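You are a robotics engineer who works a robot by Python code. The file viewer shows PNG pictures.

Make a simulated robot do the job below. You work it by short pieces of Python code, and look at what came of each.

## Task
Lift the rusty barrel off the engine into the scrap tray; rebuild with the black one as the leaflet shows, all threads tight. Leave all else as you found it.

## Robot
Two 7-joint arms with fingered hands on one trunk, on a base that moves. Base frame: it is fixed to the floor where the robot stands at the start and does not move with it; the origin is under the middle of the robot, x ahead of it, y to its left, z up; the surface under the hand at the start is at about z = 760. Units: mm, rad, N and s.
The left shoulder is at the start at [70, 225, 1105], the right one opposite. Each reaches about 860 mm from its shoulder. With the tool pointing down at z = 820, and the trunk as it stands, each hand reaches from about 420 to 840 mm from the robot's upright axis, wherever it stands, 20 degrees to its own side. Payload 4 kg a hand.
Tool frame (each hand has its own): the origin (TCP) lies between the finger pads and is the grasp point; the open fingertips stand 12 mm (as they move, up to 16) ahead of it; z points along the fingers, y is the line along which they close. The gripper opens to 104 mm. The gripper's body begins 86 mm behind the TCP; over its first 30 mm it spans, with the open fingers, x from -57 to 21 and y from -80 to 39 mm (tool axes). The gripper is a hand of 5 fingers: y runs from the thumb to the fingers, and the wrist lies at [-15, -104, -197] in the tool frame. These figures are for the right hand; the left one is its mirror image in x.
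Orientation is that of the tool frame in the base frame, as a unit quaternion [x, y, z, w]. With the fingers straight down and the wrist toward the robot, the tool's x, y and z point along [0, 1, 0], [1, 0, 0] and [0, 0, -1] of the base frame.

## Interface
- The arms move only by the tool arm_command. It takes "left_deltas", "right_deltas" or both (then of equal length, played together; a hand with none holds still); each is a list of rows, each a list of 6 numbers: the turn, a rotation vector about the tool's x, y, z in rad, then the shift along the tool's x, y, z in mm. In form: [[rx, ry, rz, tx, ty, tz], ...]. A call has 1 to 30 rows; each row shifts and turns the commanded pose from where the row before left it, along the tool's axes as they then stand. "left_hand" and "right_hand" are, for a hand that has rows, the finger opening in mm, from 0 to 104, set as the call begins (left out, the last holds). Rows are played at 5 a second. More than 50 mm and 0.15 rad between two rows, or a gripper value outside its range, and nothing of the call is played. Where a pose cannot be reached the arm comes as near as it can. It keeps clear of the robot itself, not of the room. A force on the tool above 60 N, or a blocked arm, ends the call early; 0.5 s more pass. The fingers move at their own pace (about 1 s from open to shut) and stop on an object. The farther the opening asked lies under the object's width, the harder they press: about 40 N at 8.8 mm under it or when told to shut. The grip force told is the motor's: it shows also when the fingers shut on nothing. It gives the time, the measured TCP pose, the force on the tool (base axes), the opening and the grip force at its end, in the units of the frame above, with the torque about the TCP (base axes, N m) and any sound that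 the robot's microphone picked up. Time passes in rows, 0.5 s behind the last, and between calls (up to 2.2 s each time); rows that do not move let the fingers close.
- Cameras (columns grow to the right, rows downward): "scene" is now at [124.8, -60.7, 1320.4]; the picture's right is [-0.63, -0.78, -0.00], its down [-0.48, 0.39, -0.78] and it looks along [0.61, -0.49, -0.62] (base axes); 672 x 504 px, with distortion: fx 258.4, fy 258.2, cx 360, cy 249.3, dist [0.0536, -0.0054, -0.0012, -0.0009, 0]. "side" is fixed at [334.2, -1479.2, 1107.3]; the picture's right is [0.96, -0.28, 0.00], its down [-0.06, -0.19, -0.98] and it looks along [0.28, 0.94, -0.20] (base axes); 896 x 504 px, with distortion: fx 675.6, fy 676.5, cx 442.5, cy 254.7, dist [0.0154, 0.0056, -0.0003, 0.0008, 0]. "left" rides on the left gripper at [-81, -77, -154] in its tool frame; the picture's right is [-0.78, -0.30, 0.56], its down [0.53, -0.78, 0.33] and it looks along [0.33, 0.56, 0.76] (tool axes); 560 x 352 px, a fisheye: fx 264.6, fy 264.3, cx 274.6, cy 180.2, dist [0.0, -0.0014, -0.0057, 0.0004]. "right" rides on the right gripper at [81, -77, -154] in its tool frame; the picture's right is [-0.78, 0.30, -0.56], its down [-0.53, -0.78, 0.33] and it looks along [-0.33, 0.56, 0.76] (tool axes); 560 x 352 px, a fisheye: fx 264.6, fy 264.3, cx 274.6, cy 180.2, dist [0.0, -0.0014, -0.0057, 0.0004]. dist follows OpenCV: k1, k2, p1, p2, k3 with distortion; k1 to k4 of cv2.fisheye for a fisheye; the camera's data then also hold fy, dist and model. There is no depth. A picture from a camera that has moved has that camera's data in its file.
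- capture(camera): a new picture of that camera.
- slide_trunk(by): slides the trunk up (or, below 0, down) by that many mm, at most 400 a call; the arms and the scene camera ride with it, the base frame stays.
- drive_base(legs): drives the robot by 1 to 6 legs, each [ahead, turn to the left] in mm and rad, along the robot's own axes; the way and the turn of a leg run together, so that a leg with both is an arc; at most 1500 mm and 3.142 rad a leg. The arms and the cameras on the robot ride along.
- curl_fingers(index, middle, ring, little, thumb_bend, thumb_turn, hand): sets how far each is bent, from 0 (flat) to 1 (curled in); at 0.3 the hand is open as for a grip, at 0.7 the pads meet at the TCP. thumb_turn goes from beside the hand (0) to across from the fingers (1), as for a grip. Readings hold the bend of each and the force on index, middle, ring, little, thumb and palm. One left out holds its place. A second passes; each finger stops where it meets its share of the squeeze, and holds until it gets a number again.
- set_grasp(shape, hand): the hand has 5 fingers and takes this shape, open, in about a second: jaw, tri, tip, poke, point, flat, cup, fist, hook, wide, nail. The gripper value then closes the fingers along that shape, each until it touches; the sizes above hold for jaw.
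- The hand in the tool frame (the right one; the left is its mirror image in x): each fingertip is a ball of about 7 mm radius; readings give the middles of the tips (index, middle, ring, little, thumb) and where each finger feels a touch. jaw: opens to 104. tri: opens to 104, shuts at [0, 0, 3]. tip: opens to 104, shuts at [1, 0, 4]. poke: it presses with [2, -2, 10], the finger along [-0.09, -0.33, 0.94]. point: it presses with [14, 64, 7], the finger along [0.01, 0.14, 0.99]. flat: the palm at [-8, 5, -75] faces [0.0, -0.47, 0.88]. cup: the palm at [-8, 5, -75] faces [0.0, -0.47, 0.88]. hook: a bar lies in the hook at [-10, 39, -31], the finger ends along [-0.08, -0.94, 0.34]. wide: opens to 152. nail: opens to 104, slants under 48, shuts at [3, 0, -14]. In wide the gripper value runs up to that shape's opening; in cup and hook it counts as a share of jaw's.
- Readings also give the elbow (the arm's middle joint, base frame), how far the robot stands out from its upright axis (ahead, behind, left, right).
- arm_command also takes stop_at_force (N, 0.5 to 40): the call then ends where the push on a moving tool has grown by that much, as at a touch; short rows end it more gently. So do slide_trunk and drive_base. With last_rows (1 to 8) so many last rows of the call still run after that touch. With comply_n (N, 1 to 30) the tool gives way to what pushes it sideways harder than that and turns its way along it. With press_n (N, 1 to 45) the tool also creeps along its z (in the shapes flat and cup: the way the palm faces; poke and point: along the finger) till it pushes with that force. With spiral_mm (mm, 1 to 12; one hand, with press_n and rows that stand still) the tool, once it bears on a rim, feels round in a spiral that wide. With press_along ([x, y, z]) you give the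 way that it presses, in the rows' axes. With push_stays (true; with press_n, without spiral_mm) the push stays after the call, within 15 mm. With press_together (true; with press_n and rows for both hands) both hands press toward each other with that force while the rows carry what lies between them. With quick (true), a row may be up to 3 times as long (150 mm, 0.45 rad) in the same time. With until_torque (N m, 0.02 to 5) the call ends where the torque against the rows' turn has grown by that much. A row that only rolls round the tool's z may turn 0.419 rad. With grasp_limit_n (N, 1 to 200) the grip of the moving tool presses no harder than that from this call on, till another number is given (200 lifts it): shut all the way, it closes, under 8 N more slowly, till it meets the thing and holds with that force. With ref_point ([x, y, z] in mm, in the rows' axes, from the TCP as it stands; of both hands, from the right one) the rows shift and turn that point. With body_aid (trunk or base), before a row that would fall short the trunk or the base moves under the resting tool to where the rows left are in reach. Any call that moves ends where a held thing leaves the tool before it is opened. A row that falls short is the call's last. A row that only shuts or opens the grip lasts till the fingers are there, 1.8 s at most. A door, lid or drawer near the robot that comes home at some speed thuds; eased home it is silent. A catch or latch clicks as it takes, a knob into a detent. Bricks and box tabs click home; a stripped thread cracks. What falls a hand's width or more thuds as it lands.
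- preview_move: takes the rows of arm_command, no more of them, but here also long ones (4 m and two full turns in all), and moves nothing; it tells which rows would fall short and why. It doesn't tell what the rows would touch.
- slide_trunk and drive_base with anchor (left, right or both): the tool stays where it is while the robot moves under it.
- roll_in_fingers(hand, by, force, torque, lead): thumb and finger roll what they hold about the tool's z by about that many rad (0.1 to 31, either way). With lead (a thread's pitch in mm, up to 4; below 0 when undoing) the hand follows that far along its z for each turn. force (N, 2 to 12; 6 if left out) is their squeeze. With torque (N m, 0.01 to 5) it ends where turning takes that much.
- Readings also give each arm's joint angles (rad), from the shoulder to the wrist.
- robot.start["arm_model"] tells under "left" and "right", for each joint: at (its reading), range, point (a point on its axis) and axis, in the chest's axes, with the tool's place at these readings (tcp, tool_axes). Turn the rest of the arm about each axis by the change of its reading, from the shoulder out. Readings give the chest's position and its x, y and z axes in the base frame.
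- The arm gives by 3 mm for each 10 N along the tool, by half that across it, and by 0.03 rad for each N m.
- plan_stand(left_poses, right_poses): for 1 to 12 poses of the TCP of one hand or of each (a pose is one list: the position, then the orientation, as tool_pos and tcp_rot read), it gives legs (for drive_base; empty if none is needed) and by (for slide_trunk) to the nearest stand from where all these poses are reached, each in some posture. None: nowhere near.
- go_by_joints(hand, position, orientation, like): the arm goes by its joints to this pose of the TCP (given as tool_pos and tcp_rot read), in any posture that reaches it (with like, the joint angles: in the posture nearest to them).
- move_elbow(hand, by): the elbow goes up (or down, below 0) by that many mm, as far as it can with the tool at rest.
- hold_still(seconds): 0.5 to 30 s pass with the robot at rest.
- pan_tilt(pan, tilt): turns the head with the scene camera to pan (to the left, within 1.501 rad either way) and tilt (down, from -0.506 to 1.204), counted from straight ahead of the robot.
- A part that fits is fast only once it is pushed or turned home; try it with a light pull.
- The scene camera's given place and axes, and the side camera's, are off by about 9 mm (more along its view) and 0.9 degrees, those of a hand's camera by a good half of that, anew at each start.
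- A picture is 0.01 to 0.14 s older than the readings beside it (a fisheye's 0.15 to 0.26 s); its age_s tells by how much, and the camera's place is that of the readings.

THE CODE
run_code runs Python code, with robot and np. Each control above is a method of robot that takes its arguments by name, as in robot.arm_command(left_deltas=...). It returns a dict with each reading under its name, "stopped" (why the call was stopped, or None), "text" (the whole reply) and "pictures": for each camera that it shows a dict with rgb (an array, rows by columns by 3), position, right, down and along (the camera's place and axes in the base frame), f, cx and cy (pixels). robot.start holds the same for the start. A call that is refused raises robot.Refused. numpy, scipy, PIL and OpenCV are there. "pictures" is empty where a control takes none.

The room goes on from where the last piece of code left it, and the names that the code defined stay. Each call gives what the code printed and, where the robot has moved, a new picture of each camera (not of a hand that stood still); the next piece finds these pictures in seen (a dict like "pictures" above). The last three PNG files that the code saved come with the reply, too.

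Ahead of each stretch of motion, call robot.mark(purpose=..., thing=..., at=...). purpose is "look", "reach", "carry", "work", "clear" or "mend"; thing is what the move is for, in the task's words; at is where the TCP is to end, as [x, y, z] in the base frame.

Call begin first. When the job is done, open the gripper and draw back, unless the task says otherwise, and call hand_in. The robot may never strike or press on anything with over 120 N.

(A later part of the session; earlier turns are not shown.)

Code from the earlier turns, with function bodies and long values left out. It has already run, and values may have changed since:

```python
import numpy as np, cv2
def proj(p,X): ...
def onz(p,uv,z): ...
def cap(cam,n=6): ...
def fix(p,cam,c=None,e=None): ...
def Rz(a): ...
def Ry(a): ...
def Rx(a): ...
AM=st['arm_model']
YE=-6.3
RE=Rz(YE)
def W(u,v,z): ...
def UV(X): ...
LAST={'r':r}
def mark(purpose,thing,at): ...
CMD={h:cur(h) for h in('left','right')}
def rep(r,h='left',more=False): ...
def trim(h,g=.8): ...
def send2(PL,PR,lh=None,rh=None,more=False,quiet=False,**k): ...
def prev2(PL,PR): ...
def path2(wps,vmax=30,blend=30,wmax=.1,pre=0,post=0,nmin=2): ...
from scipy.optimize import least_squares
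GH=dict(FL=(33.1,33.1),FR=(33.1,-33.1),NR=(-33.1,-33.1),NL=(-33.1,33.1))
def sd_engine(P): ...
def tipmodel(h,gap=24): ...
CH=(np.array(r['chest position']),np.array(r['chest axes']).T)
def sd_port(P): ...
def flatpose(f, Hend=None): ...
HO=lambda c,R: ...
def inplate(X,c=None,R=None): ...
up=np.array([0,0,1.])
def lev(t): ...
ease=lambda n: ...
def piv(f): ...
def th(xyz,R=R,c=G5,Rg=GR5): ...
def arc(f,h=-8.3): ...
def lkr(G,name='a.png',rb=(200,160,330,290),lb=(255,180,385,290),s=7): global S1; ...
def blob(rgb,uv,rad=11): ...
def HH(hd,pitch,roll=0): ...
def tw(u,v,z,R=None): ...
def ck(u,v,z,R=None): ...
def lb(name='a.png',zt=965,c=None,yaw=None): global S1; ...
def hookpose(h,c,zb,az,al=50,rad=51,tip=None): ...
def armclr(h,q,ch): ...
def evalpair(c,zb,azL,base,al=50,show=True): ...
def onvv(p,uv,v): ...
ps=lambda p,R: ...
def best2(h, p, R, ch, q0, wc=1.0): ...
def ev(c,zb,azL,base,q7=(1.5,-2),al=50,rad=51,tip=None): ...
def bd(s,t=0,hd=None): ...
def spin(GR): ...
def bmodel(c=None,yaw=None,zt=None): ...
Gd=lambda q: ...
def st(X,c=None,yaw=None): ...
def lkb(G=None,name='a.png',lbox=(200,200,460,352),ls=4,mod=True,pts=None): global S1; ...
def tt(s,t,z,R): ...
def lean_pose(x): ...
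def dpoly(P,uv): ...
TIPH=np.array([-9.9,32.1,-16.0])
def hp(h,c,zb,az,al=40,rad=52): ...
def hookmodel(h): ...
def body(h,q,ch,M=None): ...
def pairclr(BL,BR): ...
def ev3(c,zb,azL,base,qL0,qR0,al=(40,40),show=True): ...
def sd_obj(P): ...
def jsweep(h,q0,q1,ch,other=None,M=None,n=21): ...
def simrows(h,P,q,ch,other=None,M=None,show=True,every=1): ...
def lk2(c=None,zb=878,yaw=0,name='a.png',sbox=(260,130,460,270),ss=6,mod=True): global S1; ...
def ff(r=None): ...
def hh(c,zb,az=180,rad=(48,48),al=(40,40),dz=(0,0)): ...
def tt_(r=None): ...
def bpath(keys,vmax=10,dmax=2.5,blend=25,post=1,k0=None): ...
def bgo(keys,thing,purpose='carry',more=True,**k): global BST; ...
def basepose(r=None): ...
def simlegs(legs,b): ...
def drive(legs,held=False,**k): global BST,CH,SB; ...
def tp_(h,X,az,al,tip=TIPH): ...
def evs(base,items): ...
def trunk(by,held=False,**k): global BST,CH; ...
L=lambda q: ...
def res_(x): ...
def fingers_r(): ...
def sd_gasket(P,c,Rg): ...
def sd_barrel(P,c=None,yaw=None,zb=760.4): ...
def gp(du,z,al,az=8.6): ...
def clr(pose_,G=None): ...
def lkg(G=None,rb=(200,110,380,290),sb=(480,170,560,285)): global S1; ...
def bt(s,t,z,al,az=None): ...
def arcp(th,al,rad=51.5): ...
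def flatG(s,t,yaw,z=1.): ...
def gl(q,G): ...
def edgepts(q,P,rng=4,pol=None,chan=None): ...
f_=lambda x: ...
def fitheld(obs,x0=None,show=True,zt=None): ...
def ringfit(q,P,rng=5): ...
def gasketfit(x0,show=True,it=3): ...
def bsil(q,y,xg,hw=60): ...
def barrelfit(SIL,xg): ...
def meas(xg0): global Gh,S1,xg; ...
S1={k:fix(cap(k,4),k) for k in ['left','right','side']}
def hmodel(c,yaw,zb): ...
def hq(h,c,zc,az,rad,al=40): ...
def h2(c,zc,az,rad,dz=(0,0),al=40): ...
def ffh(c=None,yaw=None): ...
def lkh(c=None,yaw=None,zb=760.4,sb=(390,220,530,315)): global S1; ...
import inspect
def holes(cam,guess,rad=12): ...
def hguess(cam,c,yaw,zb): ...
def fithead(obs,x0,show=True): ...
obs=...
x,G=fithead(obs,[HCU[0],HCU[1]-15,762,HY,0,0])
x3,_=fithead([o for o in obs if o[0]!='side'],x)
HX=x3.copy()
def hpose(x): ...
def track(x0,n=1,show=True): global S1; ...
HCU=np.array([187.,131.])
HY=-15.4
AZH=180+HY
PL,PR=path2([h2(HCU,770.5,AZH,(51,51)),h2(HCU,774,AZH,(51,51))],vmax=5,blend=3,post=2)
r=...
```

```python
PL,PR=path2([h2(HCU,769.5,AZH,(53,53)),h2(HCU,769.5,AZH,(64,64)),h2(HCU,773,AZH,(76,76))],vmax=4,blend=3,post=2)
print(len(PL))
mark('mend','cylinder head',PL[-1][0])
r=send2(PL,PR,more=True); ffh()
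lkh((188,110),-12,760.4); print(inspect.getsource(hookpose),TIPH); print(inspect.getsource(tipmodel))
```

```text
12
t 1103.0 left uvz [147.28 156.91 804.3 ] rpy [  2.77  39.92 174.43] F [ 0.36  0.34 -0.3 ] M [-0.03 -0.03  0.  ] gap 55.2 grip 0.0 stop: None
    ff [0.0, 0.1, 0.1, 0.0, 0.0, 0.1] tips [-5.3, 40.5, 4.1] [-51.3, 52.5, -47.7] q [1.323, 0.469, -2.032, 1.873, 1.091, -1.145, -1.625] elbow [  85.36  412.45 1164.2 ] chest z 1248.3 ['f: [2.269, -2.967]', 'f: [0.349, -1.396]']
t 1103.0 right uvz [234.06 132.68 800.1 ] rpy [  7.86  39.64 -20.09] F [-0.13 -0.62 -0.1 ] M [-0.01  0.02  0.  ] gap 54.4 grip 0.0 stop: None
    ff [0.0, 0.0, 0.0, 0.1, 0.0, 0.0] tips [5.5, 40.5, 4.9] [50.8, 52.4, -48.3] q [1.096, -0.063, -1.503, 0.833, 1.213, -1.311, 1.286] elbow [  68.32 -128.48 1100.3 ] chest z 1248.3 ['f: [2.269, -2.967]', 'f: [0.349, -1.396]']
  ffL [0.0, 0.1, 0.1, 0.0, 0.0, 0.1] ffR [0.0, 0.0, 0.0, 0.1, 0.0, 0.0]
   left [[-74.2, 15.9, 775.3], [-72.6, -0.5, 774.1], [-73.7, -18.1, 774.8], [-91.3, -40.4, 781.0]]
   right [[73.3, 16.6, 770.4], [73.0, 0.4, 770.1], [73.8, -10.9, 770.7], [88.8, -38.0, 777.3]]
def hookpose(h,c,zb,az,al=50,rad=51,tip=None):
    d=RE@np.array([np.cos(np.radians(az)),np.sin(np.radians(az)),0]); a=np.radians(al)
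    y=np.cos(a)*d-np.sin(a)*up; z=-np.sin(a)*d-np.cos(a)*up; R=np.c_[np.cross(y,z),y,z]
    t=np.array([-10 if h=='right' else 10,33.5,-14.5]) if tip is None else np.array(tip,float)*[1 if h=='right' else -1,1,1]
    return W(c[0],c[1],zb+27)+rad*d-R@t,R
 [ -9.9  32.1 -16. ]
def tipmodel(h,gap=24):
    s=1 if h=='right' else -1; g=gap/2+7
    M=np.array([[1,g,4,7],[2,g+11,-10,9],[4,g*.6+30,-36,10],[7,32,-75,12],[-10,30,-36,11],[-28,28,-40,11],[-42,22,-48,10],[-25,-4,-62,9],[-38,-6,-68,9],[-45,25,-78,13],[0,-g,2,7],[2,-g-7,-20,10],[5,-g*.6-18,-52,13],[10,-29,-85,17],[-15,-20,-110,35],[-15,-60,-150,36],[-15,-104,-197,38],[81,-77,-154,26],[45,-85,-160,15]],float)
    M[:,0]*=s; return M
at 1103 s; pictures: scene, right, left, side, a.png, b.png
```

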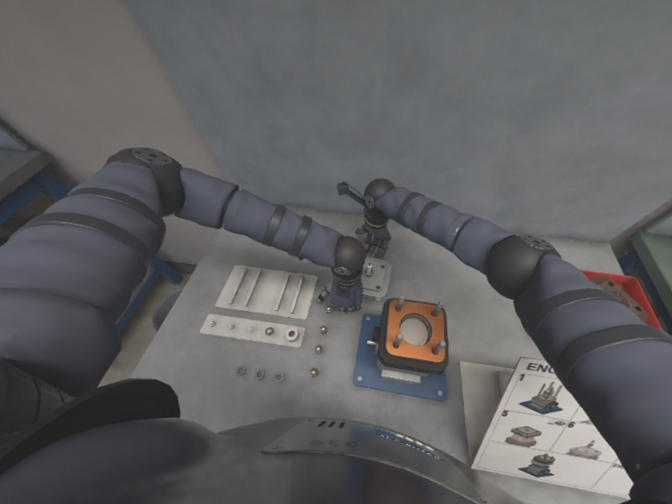

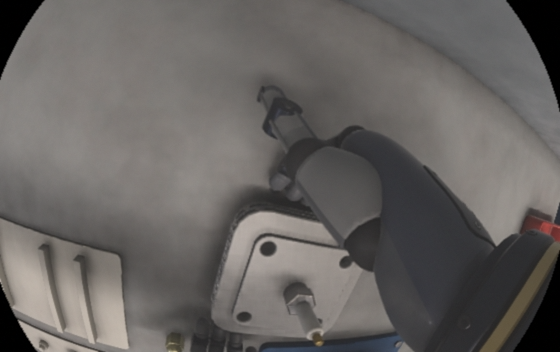

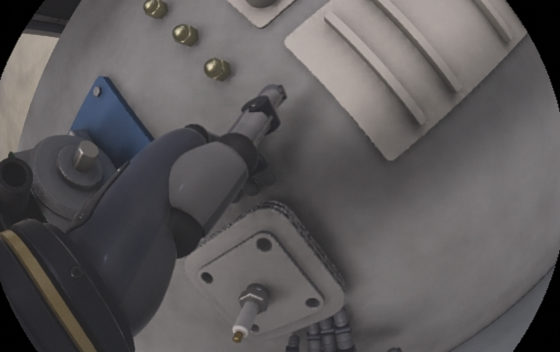

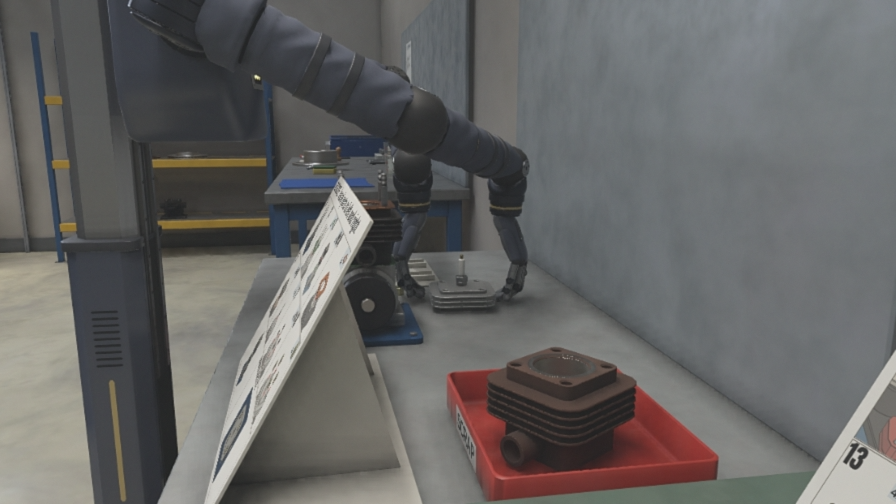

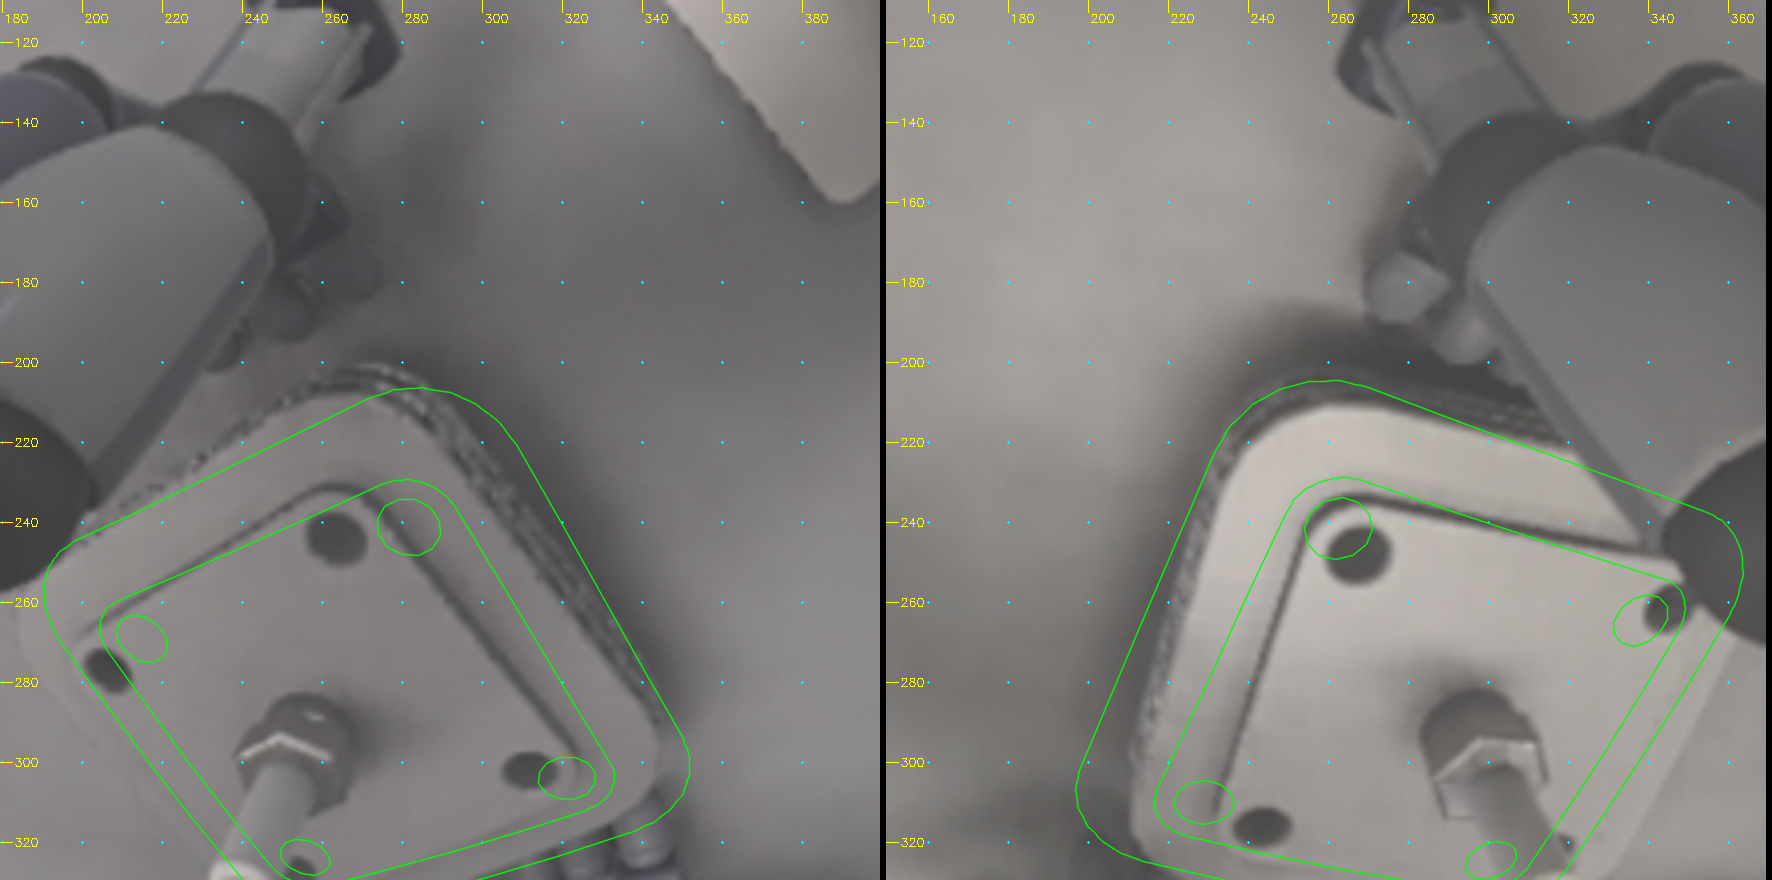

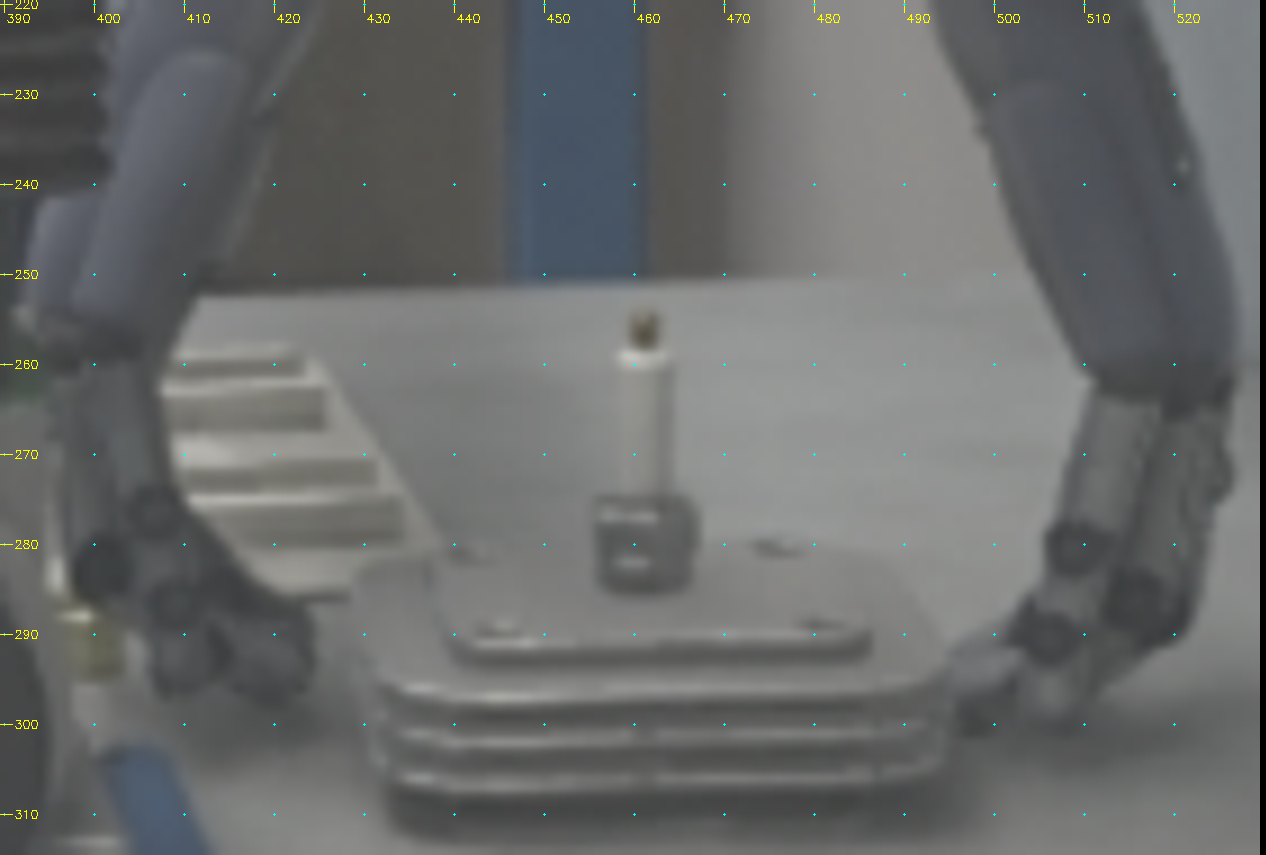

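```python
obs=[('left','NL',(263.5,244)),('left','FL',(311.8,302)),('left','NR',(206.3,277))]
obsR=[('right','FL',(267.5,248.3)),('right','NL',(243.5,316.2)),('right','FR',(344.5,262))]
def fitflat(obs,x0,zb=760.4):
    f=lambda x:np.concatenate([np.ravel(proj(S1[c],W(x[0],x[1],zb+38.5)+Rz(YE+x[2])@np.r_[GH[k],0]))-uv for c,k,uv in obs])
    o=least_squares(f,x0); print(np.round(o.x,2),np.round(o.fun,1)); return o.x
xl=fitflat(obs,[185,102,-6]); xr=fitflat(obsR,[185,102,-6])
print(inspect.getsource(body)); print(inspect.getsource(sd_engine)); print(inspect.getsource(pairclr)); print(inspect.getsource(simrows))
import types
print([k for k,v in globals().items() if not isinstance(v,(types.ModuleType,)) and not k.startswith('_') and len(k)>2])
```

```text
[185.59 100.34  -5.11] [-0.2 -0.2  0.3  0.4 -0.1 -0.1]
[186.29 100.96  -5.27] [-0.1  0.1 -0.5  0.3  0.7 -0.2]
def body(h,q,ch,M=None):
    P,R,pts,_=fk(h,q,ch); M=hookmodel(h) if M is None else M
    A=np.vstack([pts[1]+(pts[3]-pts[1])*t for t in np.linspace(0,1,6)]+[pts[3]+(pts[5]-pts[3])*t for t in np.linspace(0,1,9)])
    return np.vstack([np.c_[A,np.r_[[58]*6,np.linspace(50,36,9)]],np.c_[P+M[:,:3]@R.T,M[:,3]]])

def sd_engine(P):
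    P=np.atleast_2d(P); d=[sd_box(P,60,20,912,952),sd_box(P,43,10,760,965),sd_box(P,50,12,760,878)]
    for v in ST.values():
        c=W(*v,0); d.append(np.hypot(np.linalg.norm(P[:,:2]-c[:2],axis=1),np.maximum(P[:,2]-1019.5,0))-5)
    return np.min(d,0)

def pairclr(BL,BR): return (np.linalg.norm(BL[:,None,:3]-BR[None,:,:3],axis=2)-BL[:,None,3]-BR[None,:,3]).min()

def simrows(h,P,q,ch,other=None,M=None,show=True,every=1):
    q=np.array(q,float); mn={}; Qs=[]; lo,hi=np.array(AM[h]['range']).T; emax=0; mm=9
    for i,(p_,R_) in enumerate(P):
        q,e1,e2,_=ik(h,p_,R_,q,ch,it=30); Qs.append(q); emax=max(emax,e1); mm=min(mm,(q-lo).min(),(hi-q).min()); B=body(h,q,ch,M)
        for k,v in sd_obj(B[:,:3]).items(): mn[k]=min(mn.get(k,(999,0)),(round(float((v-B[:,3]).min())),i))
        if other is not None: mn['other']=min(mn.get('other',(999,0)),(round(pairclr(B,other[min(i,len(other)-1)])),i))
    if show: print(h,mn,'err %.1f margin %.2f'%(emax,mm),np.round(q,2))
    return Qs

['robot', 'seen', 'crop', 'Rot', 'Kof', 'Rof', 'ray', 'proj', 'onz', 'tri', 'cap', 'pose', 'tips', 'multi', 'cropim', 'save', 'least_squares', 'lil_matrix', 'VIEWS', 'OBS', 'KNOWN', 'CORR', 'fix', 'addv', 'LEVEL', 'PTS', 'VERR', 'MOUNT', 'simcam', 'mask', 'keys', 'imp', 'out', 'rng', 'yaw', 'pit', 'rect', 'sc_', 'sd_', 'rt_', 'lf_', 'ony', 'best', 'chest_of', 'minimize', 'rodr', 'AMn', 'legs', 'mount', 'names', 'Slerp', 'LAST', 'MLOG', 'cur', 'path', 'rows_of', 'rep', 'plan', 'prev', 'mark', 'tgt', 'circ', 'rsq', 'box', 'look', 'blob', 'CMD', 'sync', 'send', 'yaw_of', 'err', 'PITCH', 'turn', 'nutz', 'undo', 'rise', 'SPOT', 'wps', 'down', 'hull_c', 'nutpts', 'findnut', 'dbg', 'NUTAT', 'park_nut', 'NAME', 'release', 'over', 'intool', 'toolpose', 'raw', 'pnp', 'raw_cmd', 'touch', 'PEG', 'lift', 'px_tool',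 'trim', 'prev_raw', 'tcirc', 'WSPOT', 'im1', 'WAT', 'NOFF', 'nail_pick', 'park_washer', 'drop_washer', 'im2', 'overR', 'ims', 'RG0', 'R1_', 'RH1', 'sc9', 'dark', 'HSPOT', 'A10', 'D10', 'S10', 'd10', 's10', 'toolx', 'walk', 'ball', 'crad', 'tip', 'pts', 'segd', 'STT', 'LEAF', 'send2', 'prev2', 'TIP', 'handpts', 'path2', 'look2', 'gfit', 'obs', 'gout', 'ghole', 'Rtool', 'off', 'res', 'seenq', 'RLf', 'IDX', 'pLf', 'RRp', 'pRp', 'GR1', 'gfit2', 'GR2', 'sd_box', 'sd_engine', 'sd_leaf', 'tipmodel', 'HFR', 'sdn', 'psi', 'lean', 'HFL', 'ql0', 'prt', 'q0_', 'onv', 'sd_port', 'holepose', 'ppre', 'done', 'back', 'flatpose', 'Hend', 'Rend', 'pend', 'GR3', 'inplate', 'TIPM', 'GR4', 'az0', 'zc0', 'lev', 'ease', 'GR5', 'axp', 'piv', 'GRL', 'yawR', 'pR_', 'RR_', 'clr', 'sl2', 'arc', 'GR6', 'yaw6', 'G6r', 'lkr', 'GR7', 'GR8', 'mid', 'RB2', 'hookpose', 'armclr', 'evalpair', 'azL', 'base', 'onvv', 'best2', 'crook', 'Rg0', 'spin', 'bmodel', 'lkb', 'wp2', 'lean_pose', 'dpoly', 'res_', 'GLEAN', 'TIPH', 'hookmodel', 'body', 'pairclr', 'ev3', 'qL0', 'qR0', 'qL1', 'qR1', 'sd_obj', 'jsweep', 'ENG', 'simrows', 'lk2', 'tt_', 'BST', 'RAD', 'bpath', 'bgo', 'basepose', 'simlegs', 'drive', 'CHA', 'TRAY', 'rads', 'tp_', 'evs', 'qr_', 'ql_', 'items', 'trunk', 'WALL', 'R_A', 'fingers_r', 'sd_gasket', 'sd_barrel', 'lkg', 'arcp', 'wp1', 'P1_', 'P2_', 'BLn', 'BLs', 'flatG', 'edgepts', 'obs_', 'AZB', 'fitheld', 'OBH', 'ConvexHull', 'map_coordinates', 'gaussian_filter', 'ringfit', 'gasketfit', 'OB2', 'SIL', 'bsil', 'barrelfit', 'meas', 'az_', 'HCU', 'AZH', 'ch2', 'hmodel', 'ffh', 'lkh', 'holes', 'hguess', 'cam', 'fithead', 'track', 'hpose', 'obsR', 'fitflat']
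at 1103 s; pictures: none, as the robot has not moved
```

```python
rows_=[]
for k,v in list(globals().items()):
    if isinstance(v,dict) and 'time_s' in v: rows_.append((v['time_s'],k))
print(sorted(rows_))
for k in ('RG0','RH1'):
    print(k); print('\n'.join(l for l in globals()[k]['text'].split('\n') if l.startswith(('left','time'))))
for k in ('H1','H2','H3','G0','S9','D9','A10','D10','S10'):
    v=globals()[k]; print(k,type(v),list(v.keys())[:14] if isinstance(v,dict) else str(v)[:100])
```

```text
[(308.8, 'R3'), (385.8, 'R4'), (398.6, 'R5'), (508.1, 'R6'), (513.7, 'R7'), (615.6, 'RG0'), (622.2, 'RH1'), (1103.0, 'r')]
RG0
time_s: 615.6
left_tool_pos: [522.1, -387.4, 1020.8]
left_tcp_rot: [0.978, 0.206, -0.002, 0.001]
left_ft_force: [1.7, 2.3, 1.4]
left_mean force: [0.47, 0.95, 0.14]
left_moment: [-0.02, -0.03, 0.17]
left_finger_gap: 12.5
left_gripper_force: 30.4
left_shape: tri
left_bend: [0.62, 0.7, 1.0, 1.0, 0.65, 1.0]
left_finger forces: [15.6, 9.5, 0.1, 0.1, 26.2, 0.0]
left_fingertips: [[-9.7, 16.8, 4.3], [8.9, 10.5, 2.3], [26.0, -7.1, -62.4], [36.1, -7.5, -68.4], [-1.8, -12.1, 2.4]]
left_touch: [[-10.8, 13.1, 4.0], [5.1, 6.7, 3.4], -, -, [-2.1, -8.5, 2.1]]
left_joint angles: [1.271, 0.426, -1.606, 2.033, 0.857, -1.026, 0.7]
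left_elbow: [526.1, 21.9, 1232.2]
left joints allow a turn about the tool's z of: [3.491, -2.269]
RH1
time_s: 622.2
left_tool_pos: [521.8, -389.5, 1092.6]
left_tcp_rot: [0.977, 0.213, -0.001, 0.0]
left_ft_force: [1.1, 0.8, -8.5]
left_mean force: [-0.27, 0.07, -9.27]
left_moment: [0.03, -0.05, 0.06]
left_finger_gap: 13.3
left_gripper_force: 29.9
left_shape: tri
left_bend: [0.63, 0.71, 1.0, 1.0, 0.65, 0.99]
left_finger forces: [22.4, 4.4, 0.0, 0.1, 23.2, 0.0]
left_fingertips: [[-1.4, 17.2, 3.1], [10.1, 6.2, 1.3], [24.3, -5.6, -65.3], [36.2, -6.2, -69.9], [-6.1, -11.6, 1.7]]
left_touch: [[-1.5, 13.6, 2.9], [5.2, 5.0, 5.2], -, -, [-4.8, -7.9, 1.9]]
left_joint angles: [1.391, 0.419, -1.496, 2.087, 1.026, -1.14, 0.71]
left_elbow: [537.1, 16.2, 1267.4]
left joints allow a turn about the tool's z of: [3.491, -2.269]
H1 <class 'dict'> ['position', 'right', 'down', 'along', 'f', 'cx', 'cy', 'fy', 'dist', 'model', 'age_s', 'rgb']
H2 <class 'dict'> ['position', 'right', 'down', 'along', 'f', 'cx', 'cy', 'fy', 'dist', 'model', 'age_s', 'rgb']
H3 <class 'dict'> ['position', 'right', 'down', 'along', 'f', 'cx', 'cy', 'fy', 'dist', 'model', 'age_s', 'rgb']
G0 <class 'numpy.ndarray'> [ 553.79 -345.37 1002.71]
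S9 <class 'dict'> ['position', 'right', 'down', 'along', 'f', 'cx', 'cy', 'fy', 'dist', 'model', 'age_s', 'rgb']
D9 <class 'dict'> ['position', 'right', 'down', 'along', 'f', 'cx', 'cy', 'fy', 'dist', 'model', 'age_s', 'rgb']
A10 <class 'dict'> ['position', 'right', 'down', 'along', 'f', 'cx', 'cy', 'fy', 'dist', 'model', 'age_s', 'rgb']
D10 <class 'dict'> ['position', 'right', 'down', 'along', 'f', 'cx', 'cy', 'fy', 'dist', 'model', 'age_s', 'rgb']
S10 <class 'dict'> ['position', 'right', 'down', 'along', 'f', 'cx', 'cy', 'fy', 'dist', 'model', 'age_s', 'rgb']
at 1103 s; pictures: none, as the robot has not moved
```

```python
t0=LAST['r']['time_s']
mark('mend','cylinder head',CMD['left'][0])
r=robot.arm_command(left_deltas=[[0,0,0,0,0,0]],left_hand=104.); LAST['r']=r
print(r['time_s']-t0,r['left_shape'],r['left_fingertips'],r['left_bend'],r['left_finger forces']); print(r['right_fingertips'])
```

```text
0.7000000000000455 hook [[-7.9, 34.3, -15.3], [9.7, 36.7, -10.4], [28.5, 32.7, -14.3], [45.8, 21.8, -28.3], [-48.5, 49.4, -42.0]] [0.58, 0.53, 0.56, 0.66, 0.35, 0.18] [0.1, 0.0, 0.1, 0.1, 0.1, 0.0]
[[5.5, 40.5, 4.9], [-10.6, 41.9, 3.4], [-21.6, 43.1, 1.1], [-46.0, 52.5, -16.7], [50.8, 52.4, -48.3]]
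at 1104 s; pictures: scene, left, side
```

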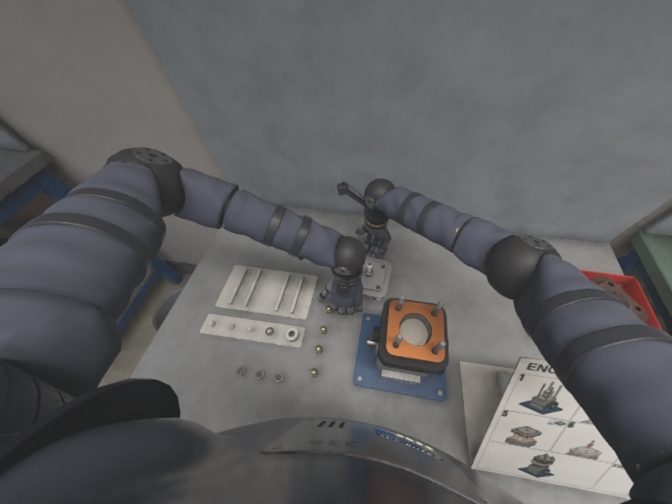

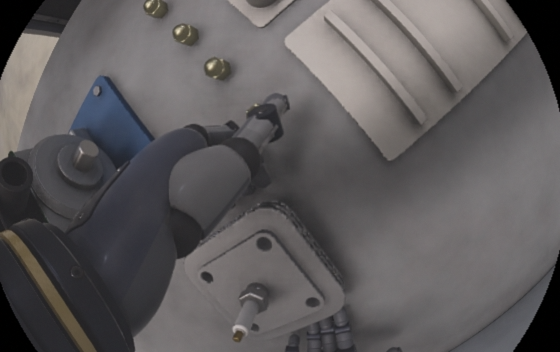

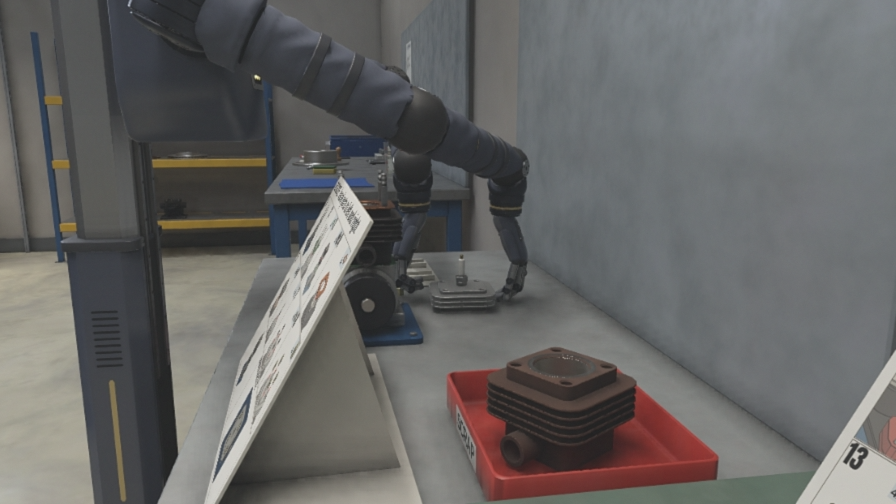

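```python
PL,PR=path2([((CMD['left'][0]+18*up,CMD['left'][1]),(CMD['right'][0]+22*up,CMD['right'][1]))],vmax=12)
mark('mend','cylinder head',PL[-1][0]); r=send2(PL,PR,quiet=True)
for h in ('left','right'):
    r=robot.set_grasp(shape='jaw',hand=h); print(h,r[h+'_fingertips'],r[h+'_finger forces'],r['stopped'])
    r=robot.arm_command(**{h+'_deltas':[[0]*6],h+'_hand':69.}); print(h,r[h+'_fingertips'],r[h+'_finger forces'],r['stopped'])
    r=robot.curl_fingers(little=.2,thumb_turn=0.,thumb_bend=.33,hand=h); LAST['r']=r; print(h,r[h+'_fingertips'],r[h+'_bend'],r[h+'_finger forces'])
HCU=np.array([185.9,100.6]); HY=-5.2; AZH=180+HY
rep(r,'left',True); rep(r,'right',True); ffh()
```

```text
left [[-5.7, 59.2, 3.1], [11.0, 57.2, 3.5], [27.8, 58.1, -0.4], [44.2, 55.4, -18.8], [-7.0, -56.1, 3.1]] [0.1, 0.0, 0.1, 0.0, 0.0, 0.0] None
left [[-5.6, 41.0, 4.5], [11.5, 42.3, 3.6], [28.2, 41.4, 0.0], [41.4, 41.0, -11.7], [-0.3, -38.9, 2.6]] [0.0, 0.1, 0.0, 0.1, 0.1, 0.0] None
left [[-5.6, 41.0, 4.5], [11.5, 42.3, 3.6], [28.2, 41.4, 0.0], [45.9, 63.3, -22.7], [-76.5, -51.3, -24.0]] [0.44, 0.44, 0.43, 0.21, 0.32, 0.44] [0.0, 0.0, 0.0, 0.0, 0.1, 0.0]
right [[6.1, 59.5, 3.1], [-11.0, 58.8, 3.4], [-26.7, 58.4, -0.2], [-43.7, 55.3, -18.1], [6.7, -52.6, 4.2]] [0.0, 0.1, 0.1, 0.1, 0.1, 0.0] None
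right [[6.0, 42.0, 4.1], [-11.2, 43.1, 4.0], [-27.3, 42.9, -0.2], [-42.9, 44.5, -12.2], [-0.2, -42.2, 3.3]] [0.0, 0.0, 0.0, 0.1, 0.0, 0.1] None
right [[6.0, 42.0, 4.1], [-11.2, 42.1, 4.3], [-27.3, 42.9, -0.2], [-45.7, 63.9, -24.9], [71.5, -53.0, -19.6]] [0.43, 0.43, 0.43, 0.21, 0.32, 0.5] [0.0, 0.0, 0.1, 0.1, 0.0, 0.1]
t 1110.9 left uvz [146.46 157.92 821.7 ] rpy [  2.77  39.92 174.43] F [0.01 0.81 0.3 ] M [-0.02 -0.03  0.01] gap 132.2 grip 0.0 stop: None
    ff [0.0, 0.0, 0.1, 0.1, 0.1, 0.0] tips [-5.6, 41.0, 4.5] [-108.7, -25.1, -78.0] q [1.353, 0.482, -2.016, 1.913, 1.117, -1.173, -1.62] elbow [  87.82  418.46 1176.9 ] chest z 1248.3 []
t 1110.9 right uvz [233.28 132.5  822.9 ] rpy [  7.86  39.64 -20.09] F [ 0.35 -0.46  0.2 ] M [-0.    0.01  0.02] gap 101.9 grip 0.1 stop: None
    ff [0.0, 0.0, 0.1, 0.1, 0.0, 0.1] tips [6.0, 42.0, 4.1] [71.5, -53.0, -19.6] q [1.122, -0.033, -1.485, 0.908, 1.218, -1.358, 1.321] elbow [  72.17 -137.82 1108.8 ] chest z 1248.3 []
  ffL [0.0, 0.0, 0.1, 0.1, 0.1, 0.0] ffR [0.0, 0.0, 0.1, 0.1, 0.0, 0.1]
   left [[-72.9, 60.4, 792.1], [-74.7, 43.4, 791.4], [-76.5, 26.6, 794.2], [-108.9, 9.1, 796.6]]
   right [[74.4, 33.4, 792.9], [68.9, 17.2, 792.1], [67.1, 0.7, 794.4], [91.6, -27.1, 799.1]]
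at 1111 s; pictures: scene, right, left, side
```

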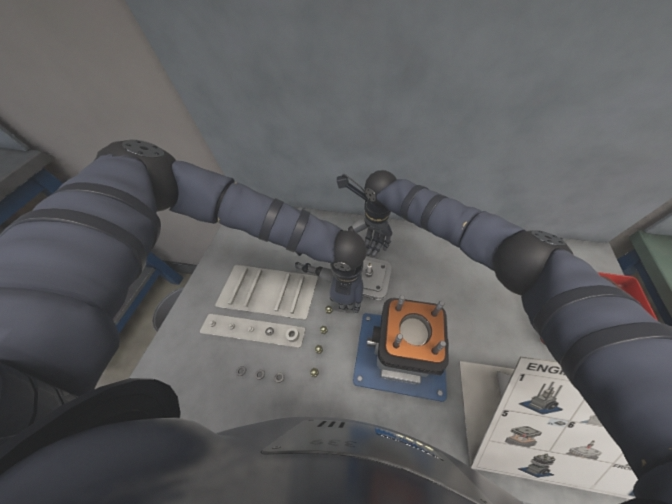

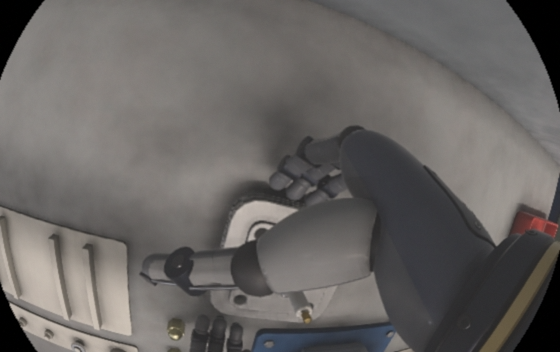

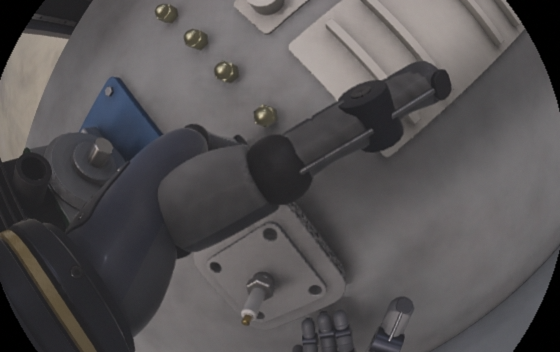

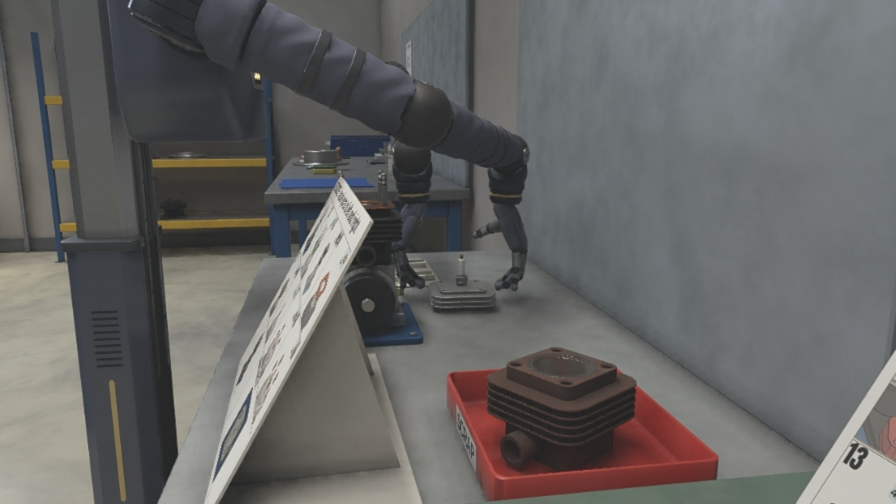

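```python
S1={k:fix(cap(k,3),k) for k in ('scene','side','left')}
for uv in [(362,315),(354,387),(446,400)]: print(np.round(UV(onz(S1['scene'],uv,770)),0))
print(np.round(UV(onz(S1['left'],(115,77),770)),0),np.round(UV(onz(S1['side'],(422,337),770)),0))
r=LAST['r']; TF={h:r[h+'_fingertips'] for h in ('left','right')}
trim('left',1.); trim('right',1.)
TOFF=-2.
def hc(c,yaw,t=None): t=TOFF if t is None else t; a=np.radians(yaw); return np.array(c)+t*np.array([-np.sin(a),np.cos(a)])
PL,PR=path2([h2(hc(HCU,HY),785,AZH,(70,70)),h2(hc(HCU,HY),769.5,AZH,(68,68))],vmax=8,blend=8,post=1)
prev2(PL,PR)
for h,P in (('left',PL),('right',PR)):
    p,R=P[-1]; print(h,[np.round(UV(p+R@np.array(t)),0).tolist() for t in TF[h]])
QL=simrows('left',PL,r['left_joint angles'],CH); QR=simrows('right',PR,r['right_joint angles'],CH,other=[body('left',q,CH) for q in QL])
print(AM['right']['range'],AM['left']['range'])
```

```text
[ 77. 105. 770.]
[-89.  98. 770.]
[ -82. -105.  770.]
[-77. 103. 770.] [  82. -102.  770.]
cam/tcp differ [2.86 1.62 0.32]
11 every row is in reach
left fingertips at the last pose, as now bent (base frame): [[652.0, -282.0, 770.0], [650.0, -299.0, 767.0], [645.0, -315.0, 769.0], [611.0, -330.0, 771.0], [660.0, -191.0, 884.0]]
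right fingertips at the last pose, as now bent (base frame): [[785.0, -312.0, 769.0], [780.0, -328.0, 768.0], [779.0, -344.0, 769.0], [804.0, -372.0, 773.0], [748.0, -239.0, 854.0]]
left [[120.0, 122.0, 770.0], [118.0, 105.0, 768.0], [116.0, 88.0, 770.0], [84.0, 70.0, 771.0], [116.0, 215.0, 884.0]]
right [[255.0, 109.0, 770.0], [252.0, 92.0, 768.0], [252.0, 76.0, 770.0], [280.0, 51.0, 773.0], [210.0, 178.0, 854.0]]
left {'bench': (-22, 9), 'black': (166, 0), 'head': (1, 2), 'wall': (270, 6), 'engine': (18, 9), 'leaf': (213, 8)} err 0.0 margin 0.55 [ 1.28  0.29 -2.    1.73  1.12 -1.24 -1.48]
right {'bench': (-21, 9), 'black': (118, 0), 'head': (6, 8), 'wall': (102, 0), 'engine': (71, 9), 'leaf': (54, 9), 'other': (55, 9)} err 0.0 margin 0.37 [ 1.08  0.04 -1.5   0.95  1.23 -1.28  1.08]
[[-1.15192, 2.96706], [-0.40143, 2.56563], [-2.56563, 2.56563], [0.03491, 2.51327], [-2.86234, 2.86234], [-2.00713, 2.00713], [-3.00197, 3.00197]] [[-1.15192, 2.96706], [-0.40143, 2.56563], [-2.56563, 2.56563], [0.03491, 2.51327], [-2.86234, 2.86234], [-2.00713, 2.00713], [-3.00197, 3.00197]]
at 1111 s; pictures: scene, side
```

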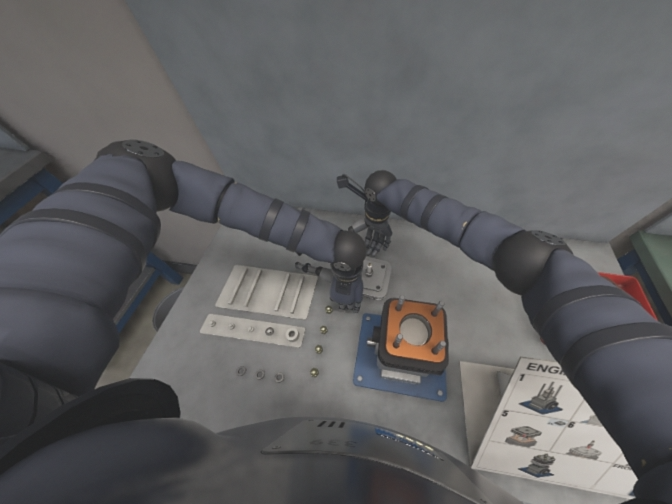

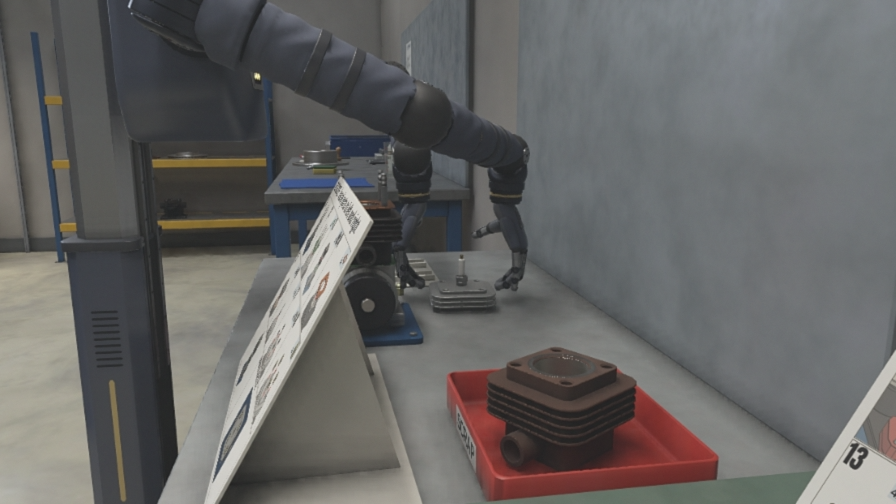

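```python
mark('mend','cylinder head',PL[-1][0])
for h in ('left','right'):
    r=robot.curl_fingers(little=1.,hand=h); LAST['r']=r; print(h,r[h+'_fingertips'],r[h+'_finger forces'])
TF={h:r[h+'_fingertips'] for h in ('left','right')}
trim('left',1.); trim('right',1.)
PL,PR=path2([h2(hc(HCU,HY),785,AZH,(70,70)),h2(hc(HCU,HY),770.5,AZH,(68,68))],vmax=8,blend=8,post=2)
mark('reach','cylinder head',PL[-1][0])
r=send2(PL,PR,more=True,stop_at_force=10); ffh(); lkh()
```

```text
left [[-5.6, 41.0, 4.5], [11.5, 42.3, 3.6], [28.2, 41.4, 0.0], [40.1, -0.1, -12.6], [-108.7, -25.1, -78.0]] [0.0, 0.0, 0.0, 0.1, 0.0, 0.1]
right [[6.0, 42.0, 4.1], [-11.2, 42.1, 4.3], [-27.3, 42.9, -0.2], [-41.3, 0.8, -12.9], [108.6, -25.6, -78.5]] [0.0, 0.1, 0.0, 0.1, 0.0, 0.0]
cam/tcp differ [2.87 1.62 0.32]
t 1116.8 left uvz [147.36 114.26 799.9 ] rpy [ -1.69  40.29 177.56] F [ 0.85 -0.41  0.6 ] M [ 0.03 -0.03  0.01] gap 132.1 grip 0.1 stop: None
    ff [0.1, 0.0, 0.1, 0.0, 0.0, 0.1] tips [-5.6, 41.0, 4.5] [-108.7, -25.1, -78.0] q [1.281, 0.291, -1.99, 1.74, 1.129, -1.243, -1.491] elbow [  98.56  354.86 1148.4 ] chest z 1248.6 ['f: [2.269, -3.665]', 'f: [0.524, -1.222]']
t 1116.8 right uvz [225.67 103.89 797.2 ] rpy [11.08 39.49 -4.97] F [-0.28 -0.23  0.2 ] M [ 0.    0.   -0.03] gap 132.1 grip 0.1 stop: None
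    ff [0.1, 0.1, 0.1, 0.0, 0.0, 0.0] tips [6.0, 42.0, 4.1] [108.6, -25.6, -78.5] q [1.096, 0.031, -1.518, 0.934, 1.255, -1.285, 1.059] elbow [  68.23 -159.58 1098.7 ] chest z 1248.6 ['f: [2.269, -3.665]', 'f: [0.524, -1.222]']
  ffL [0.1, 0.0, 0.1, 0.0, 0.0, 0.1] ffR [0.1, 0.1, 0.1, 0.0, 0.0, 0.0]
   left [[-68.8, 15.8, 770.7], [-67.0, -0.4, 769.5], [-68.8, -18.3, 770.8], [-72.1, -33.0, 853.9]]
   right [[69.2, 12.4, 767.3], [67.5, -4.6, 765.8], [69.5, -21.2, 767.4], [70.2, -34.5, 851.5]]
at 1117 s; pictures: scene, right, left, side, a.png, b.png
```

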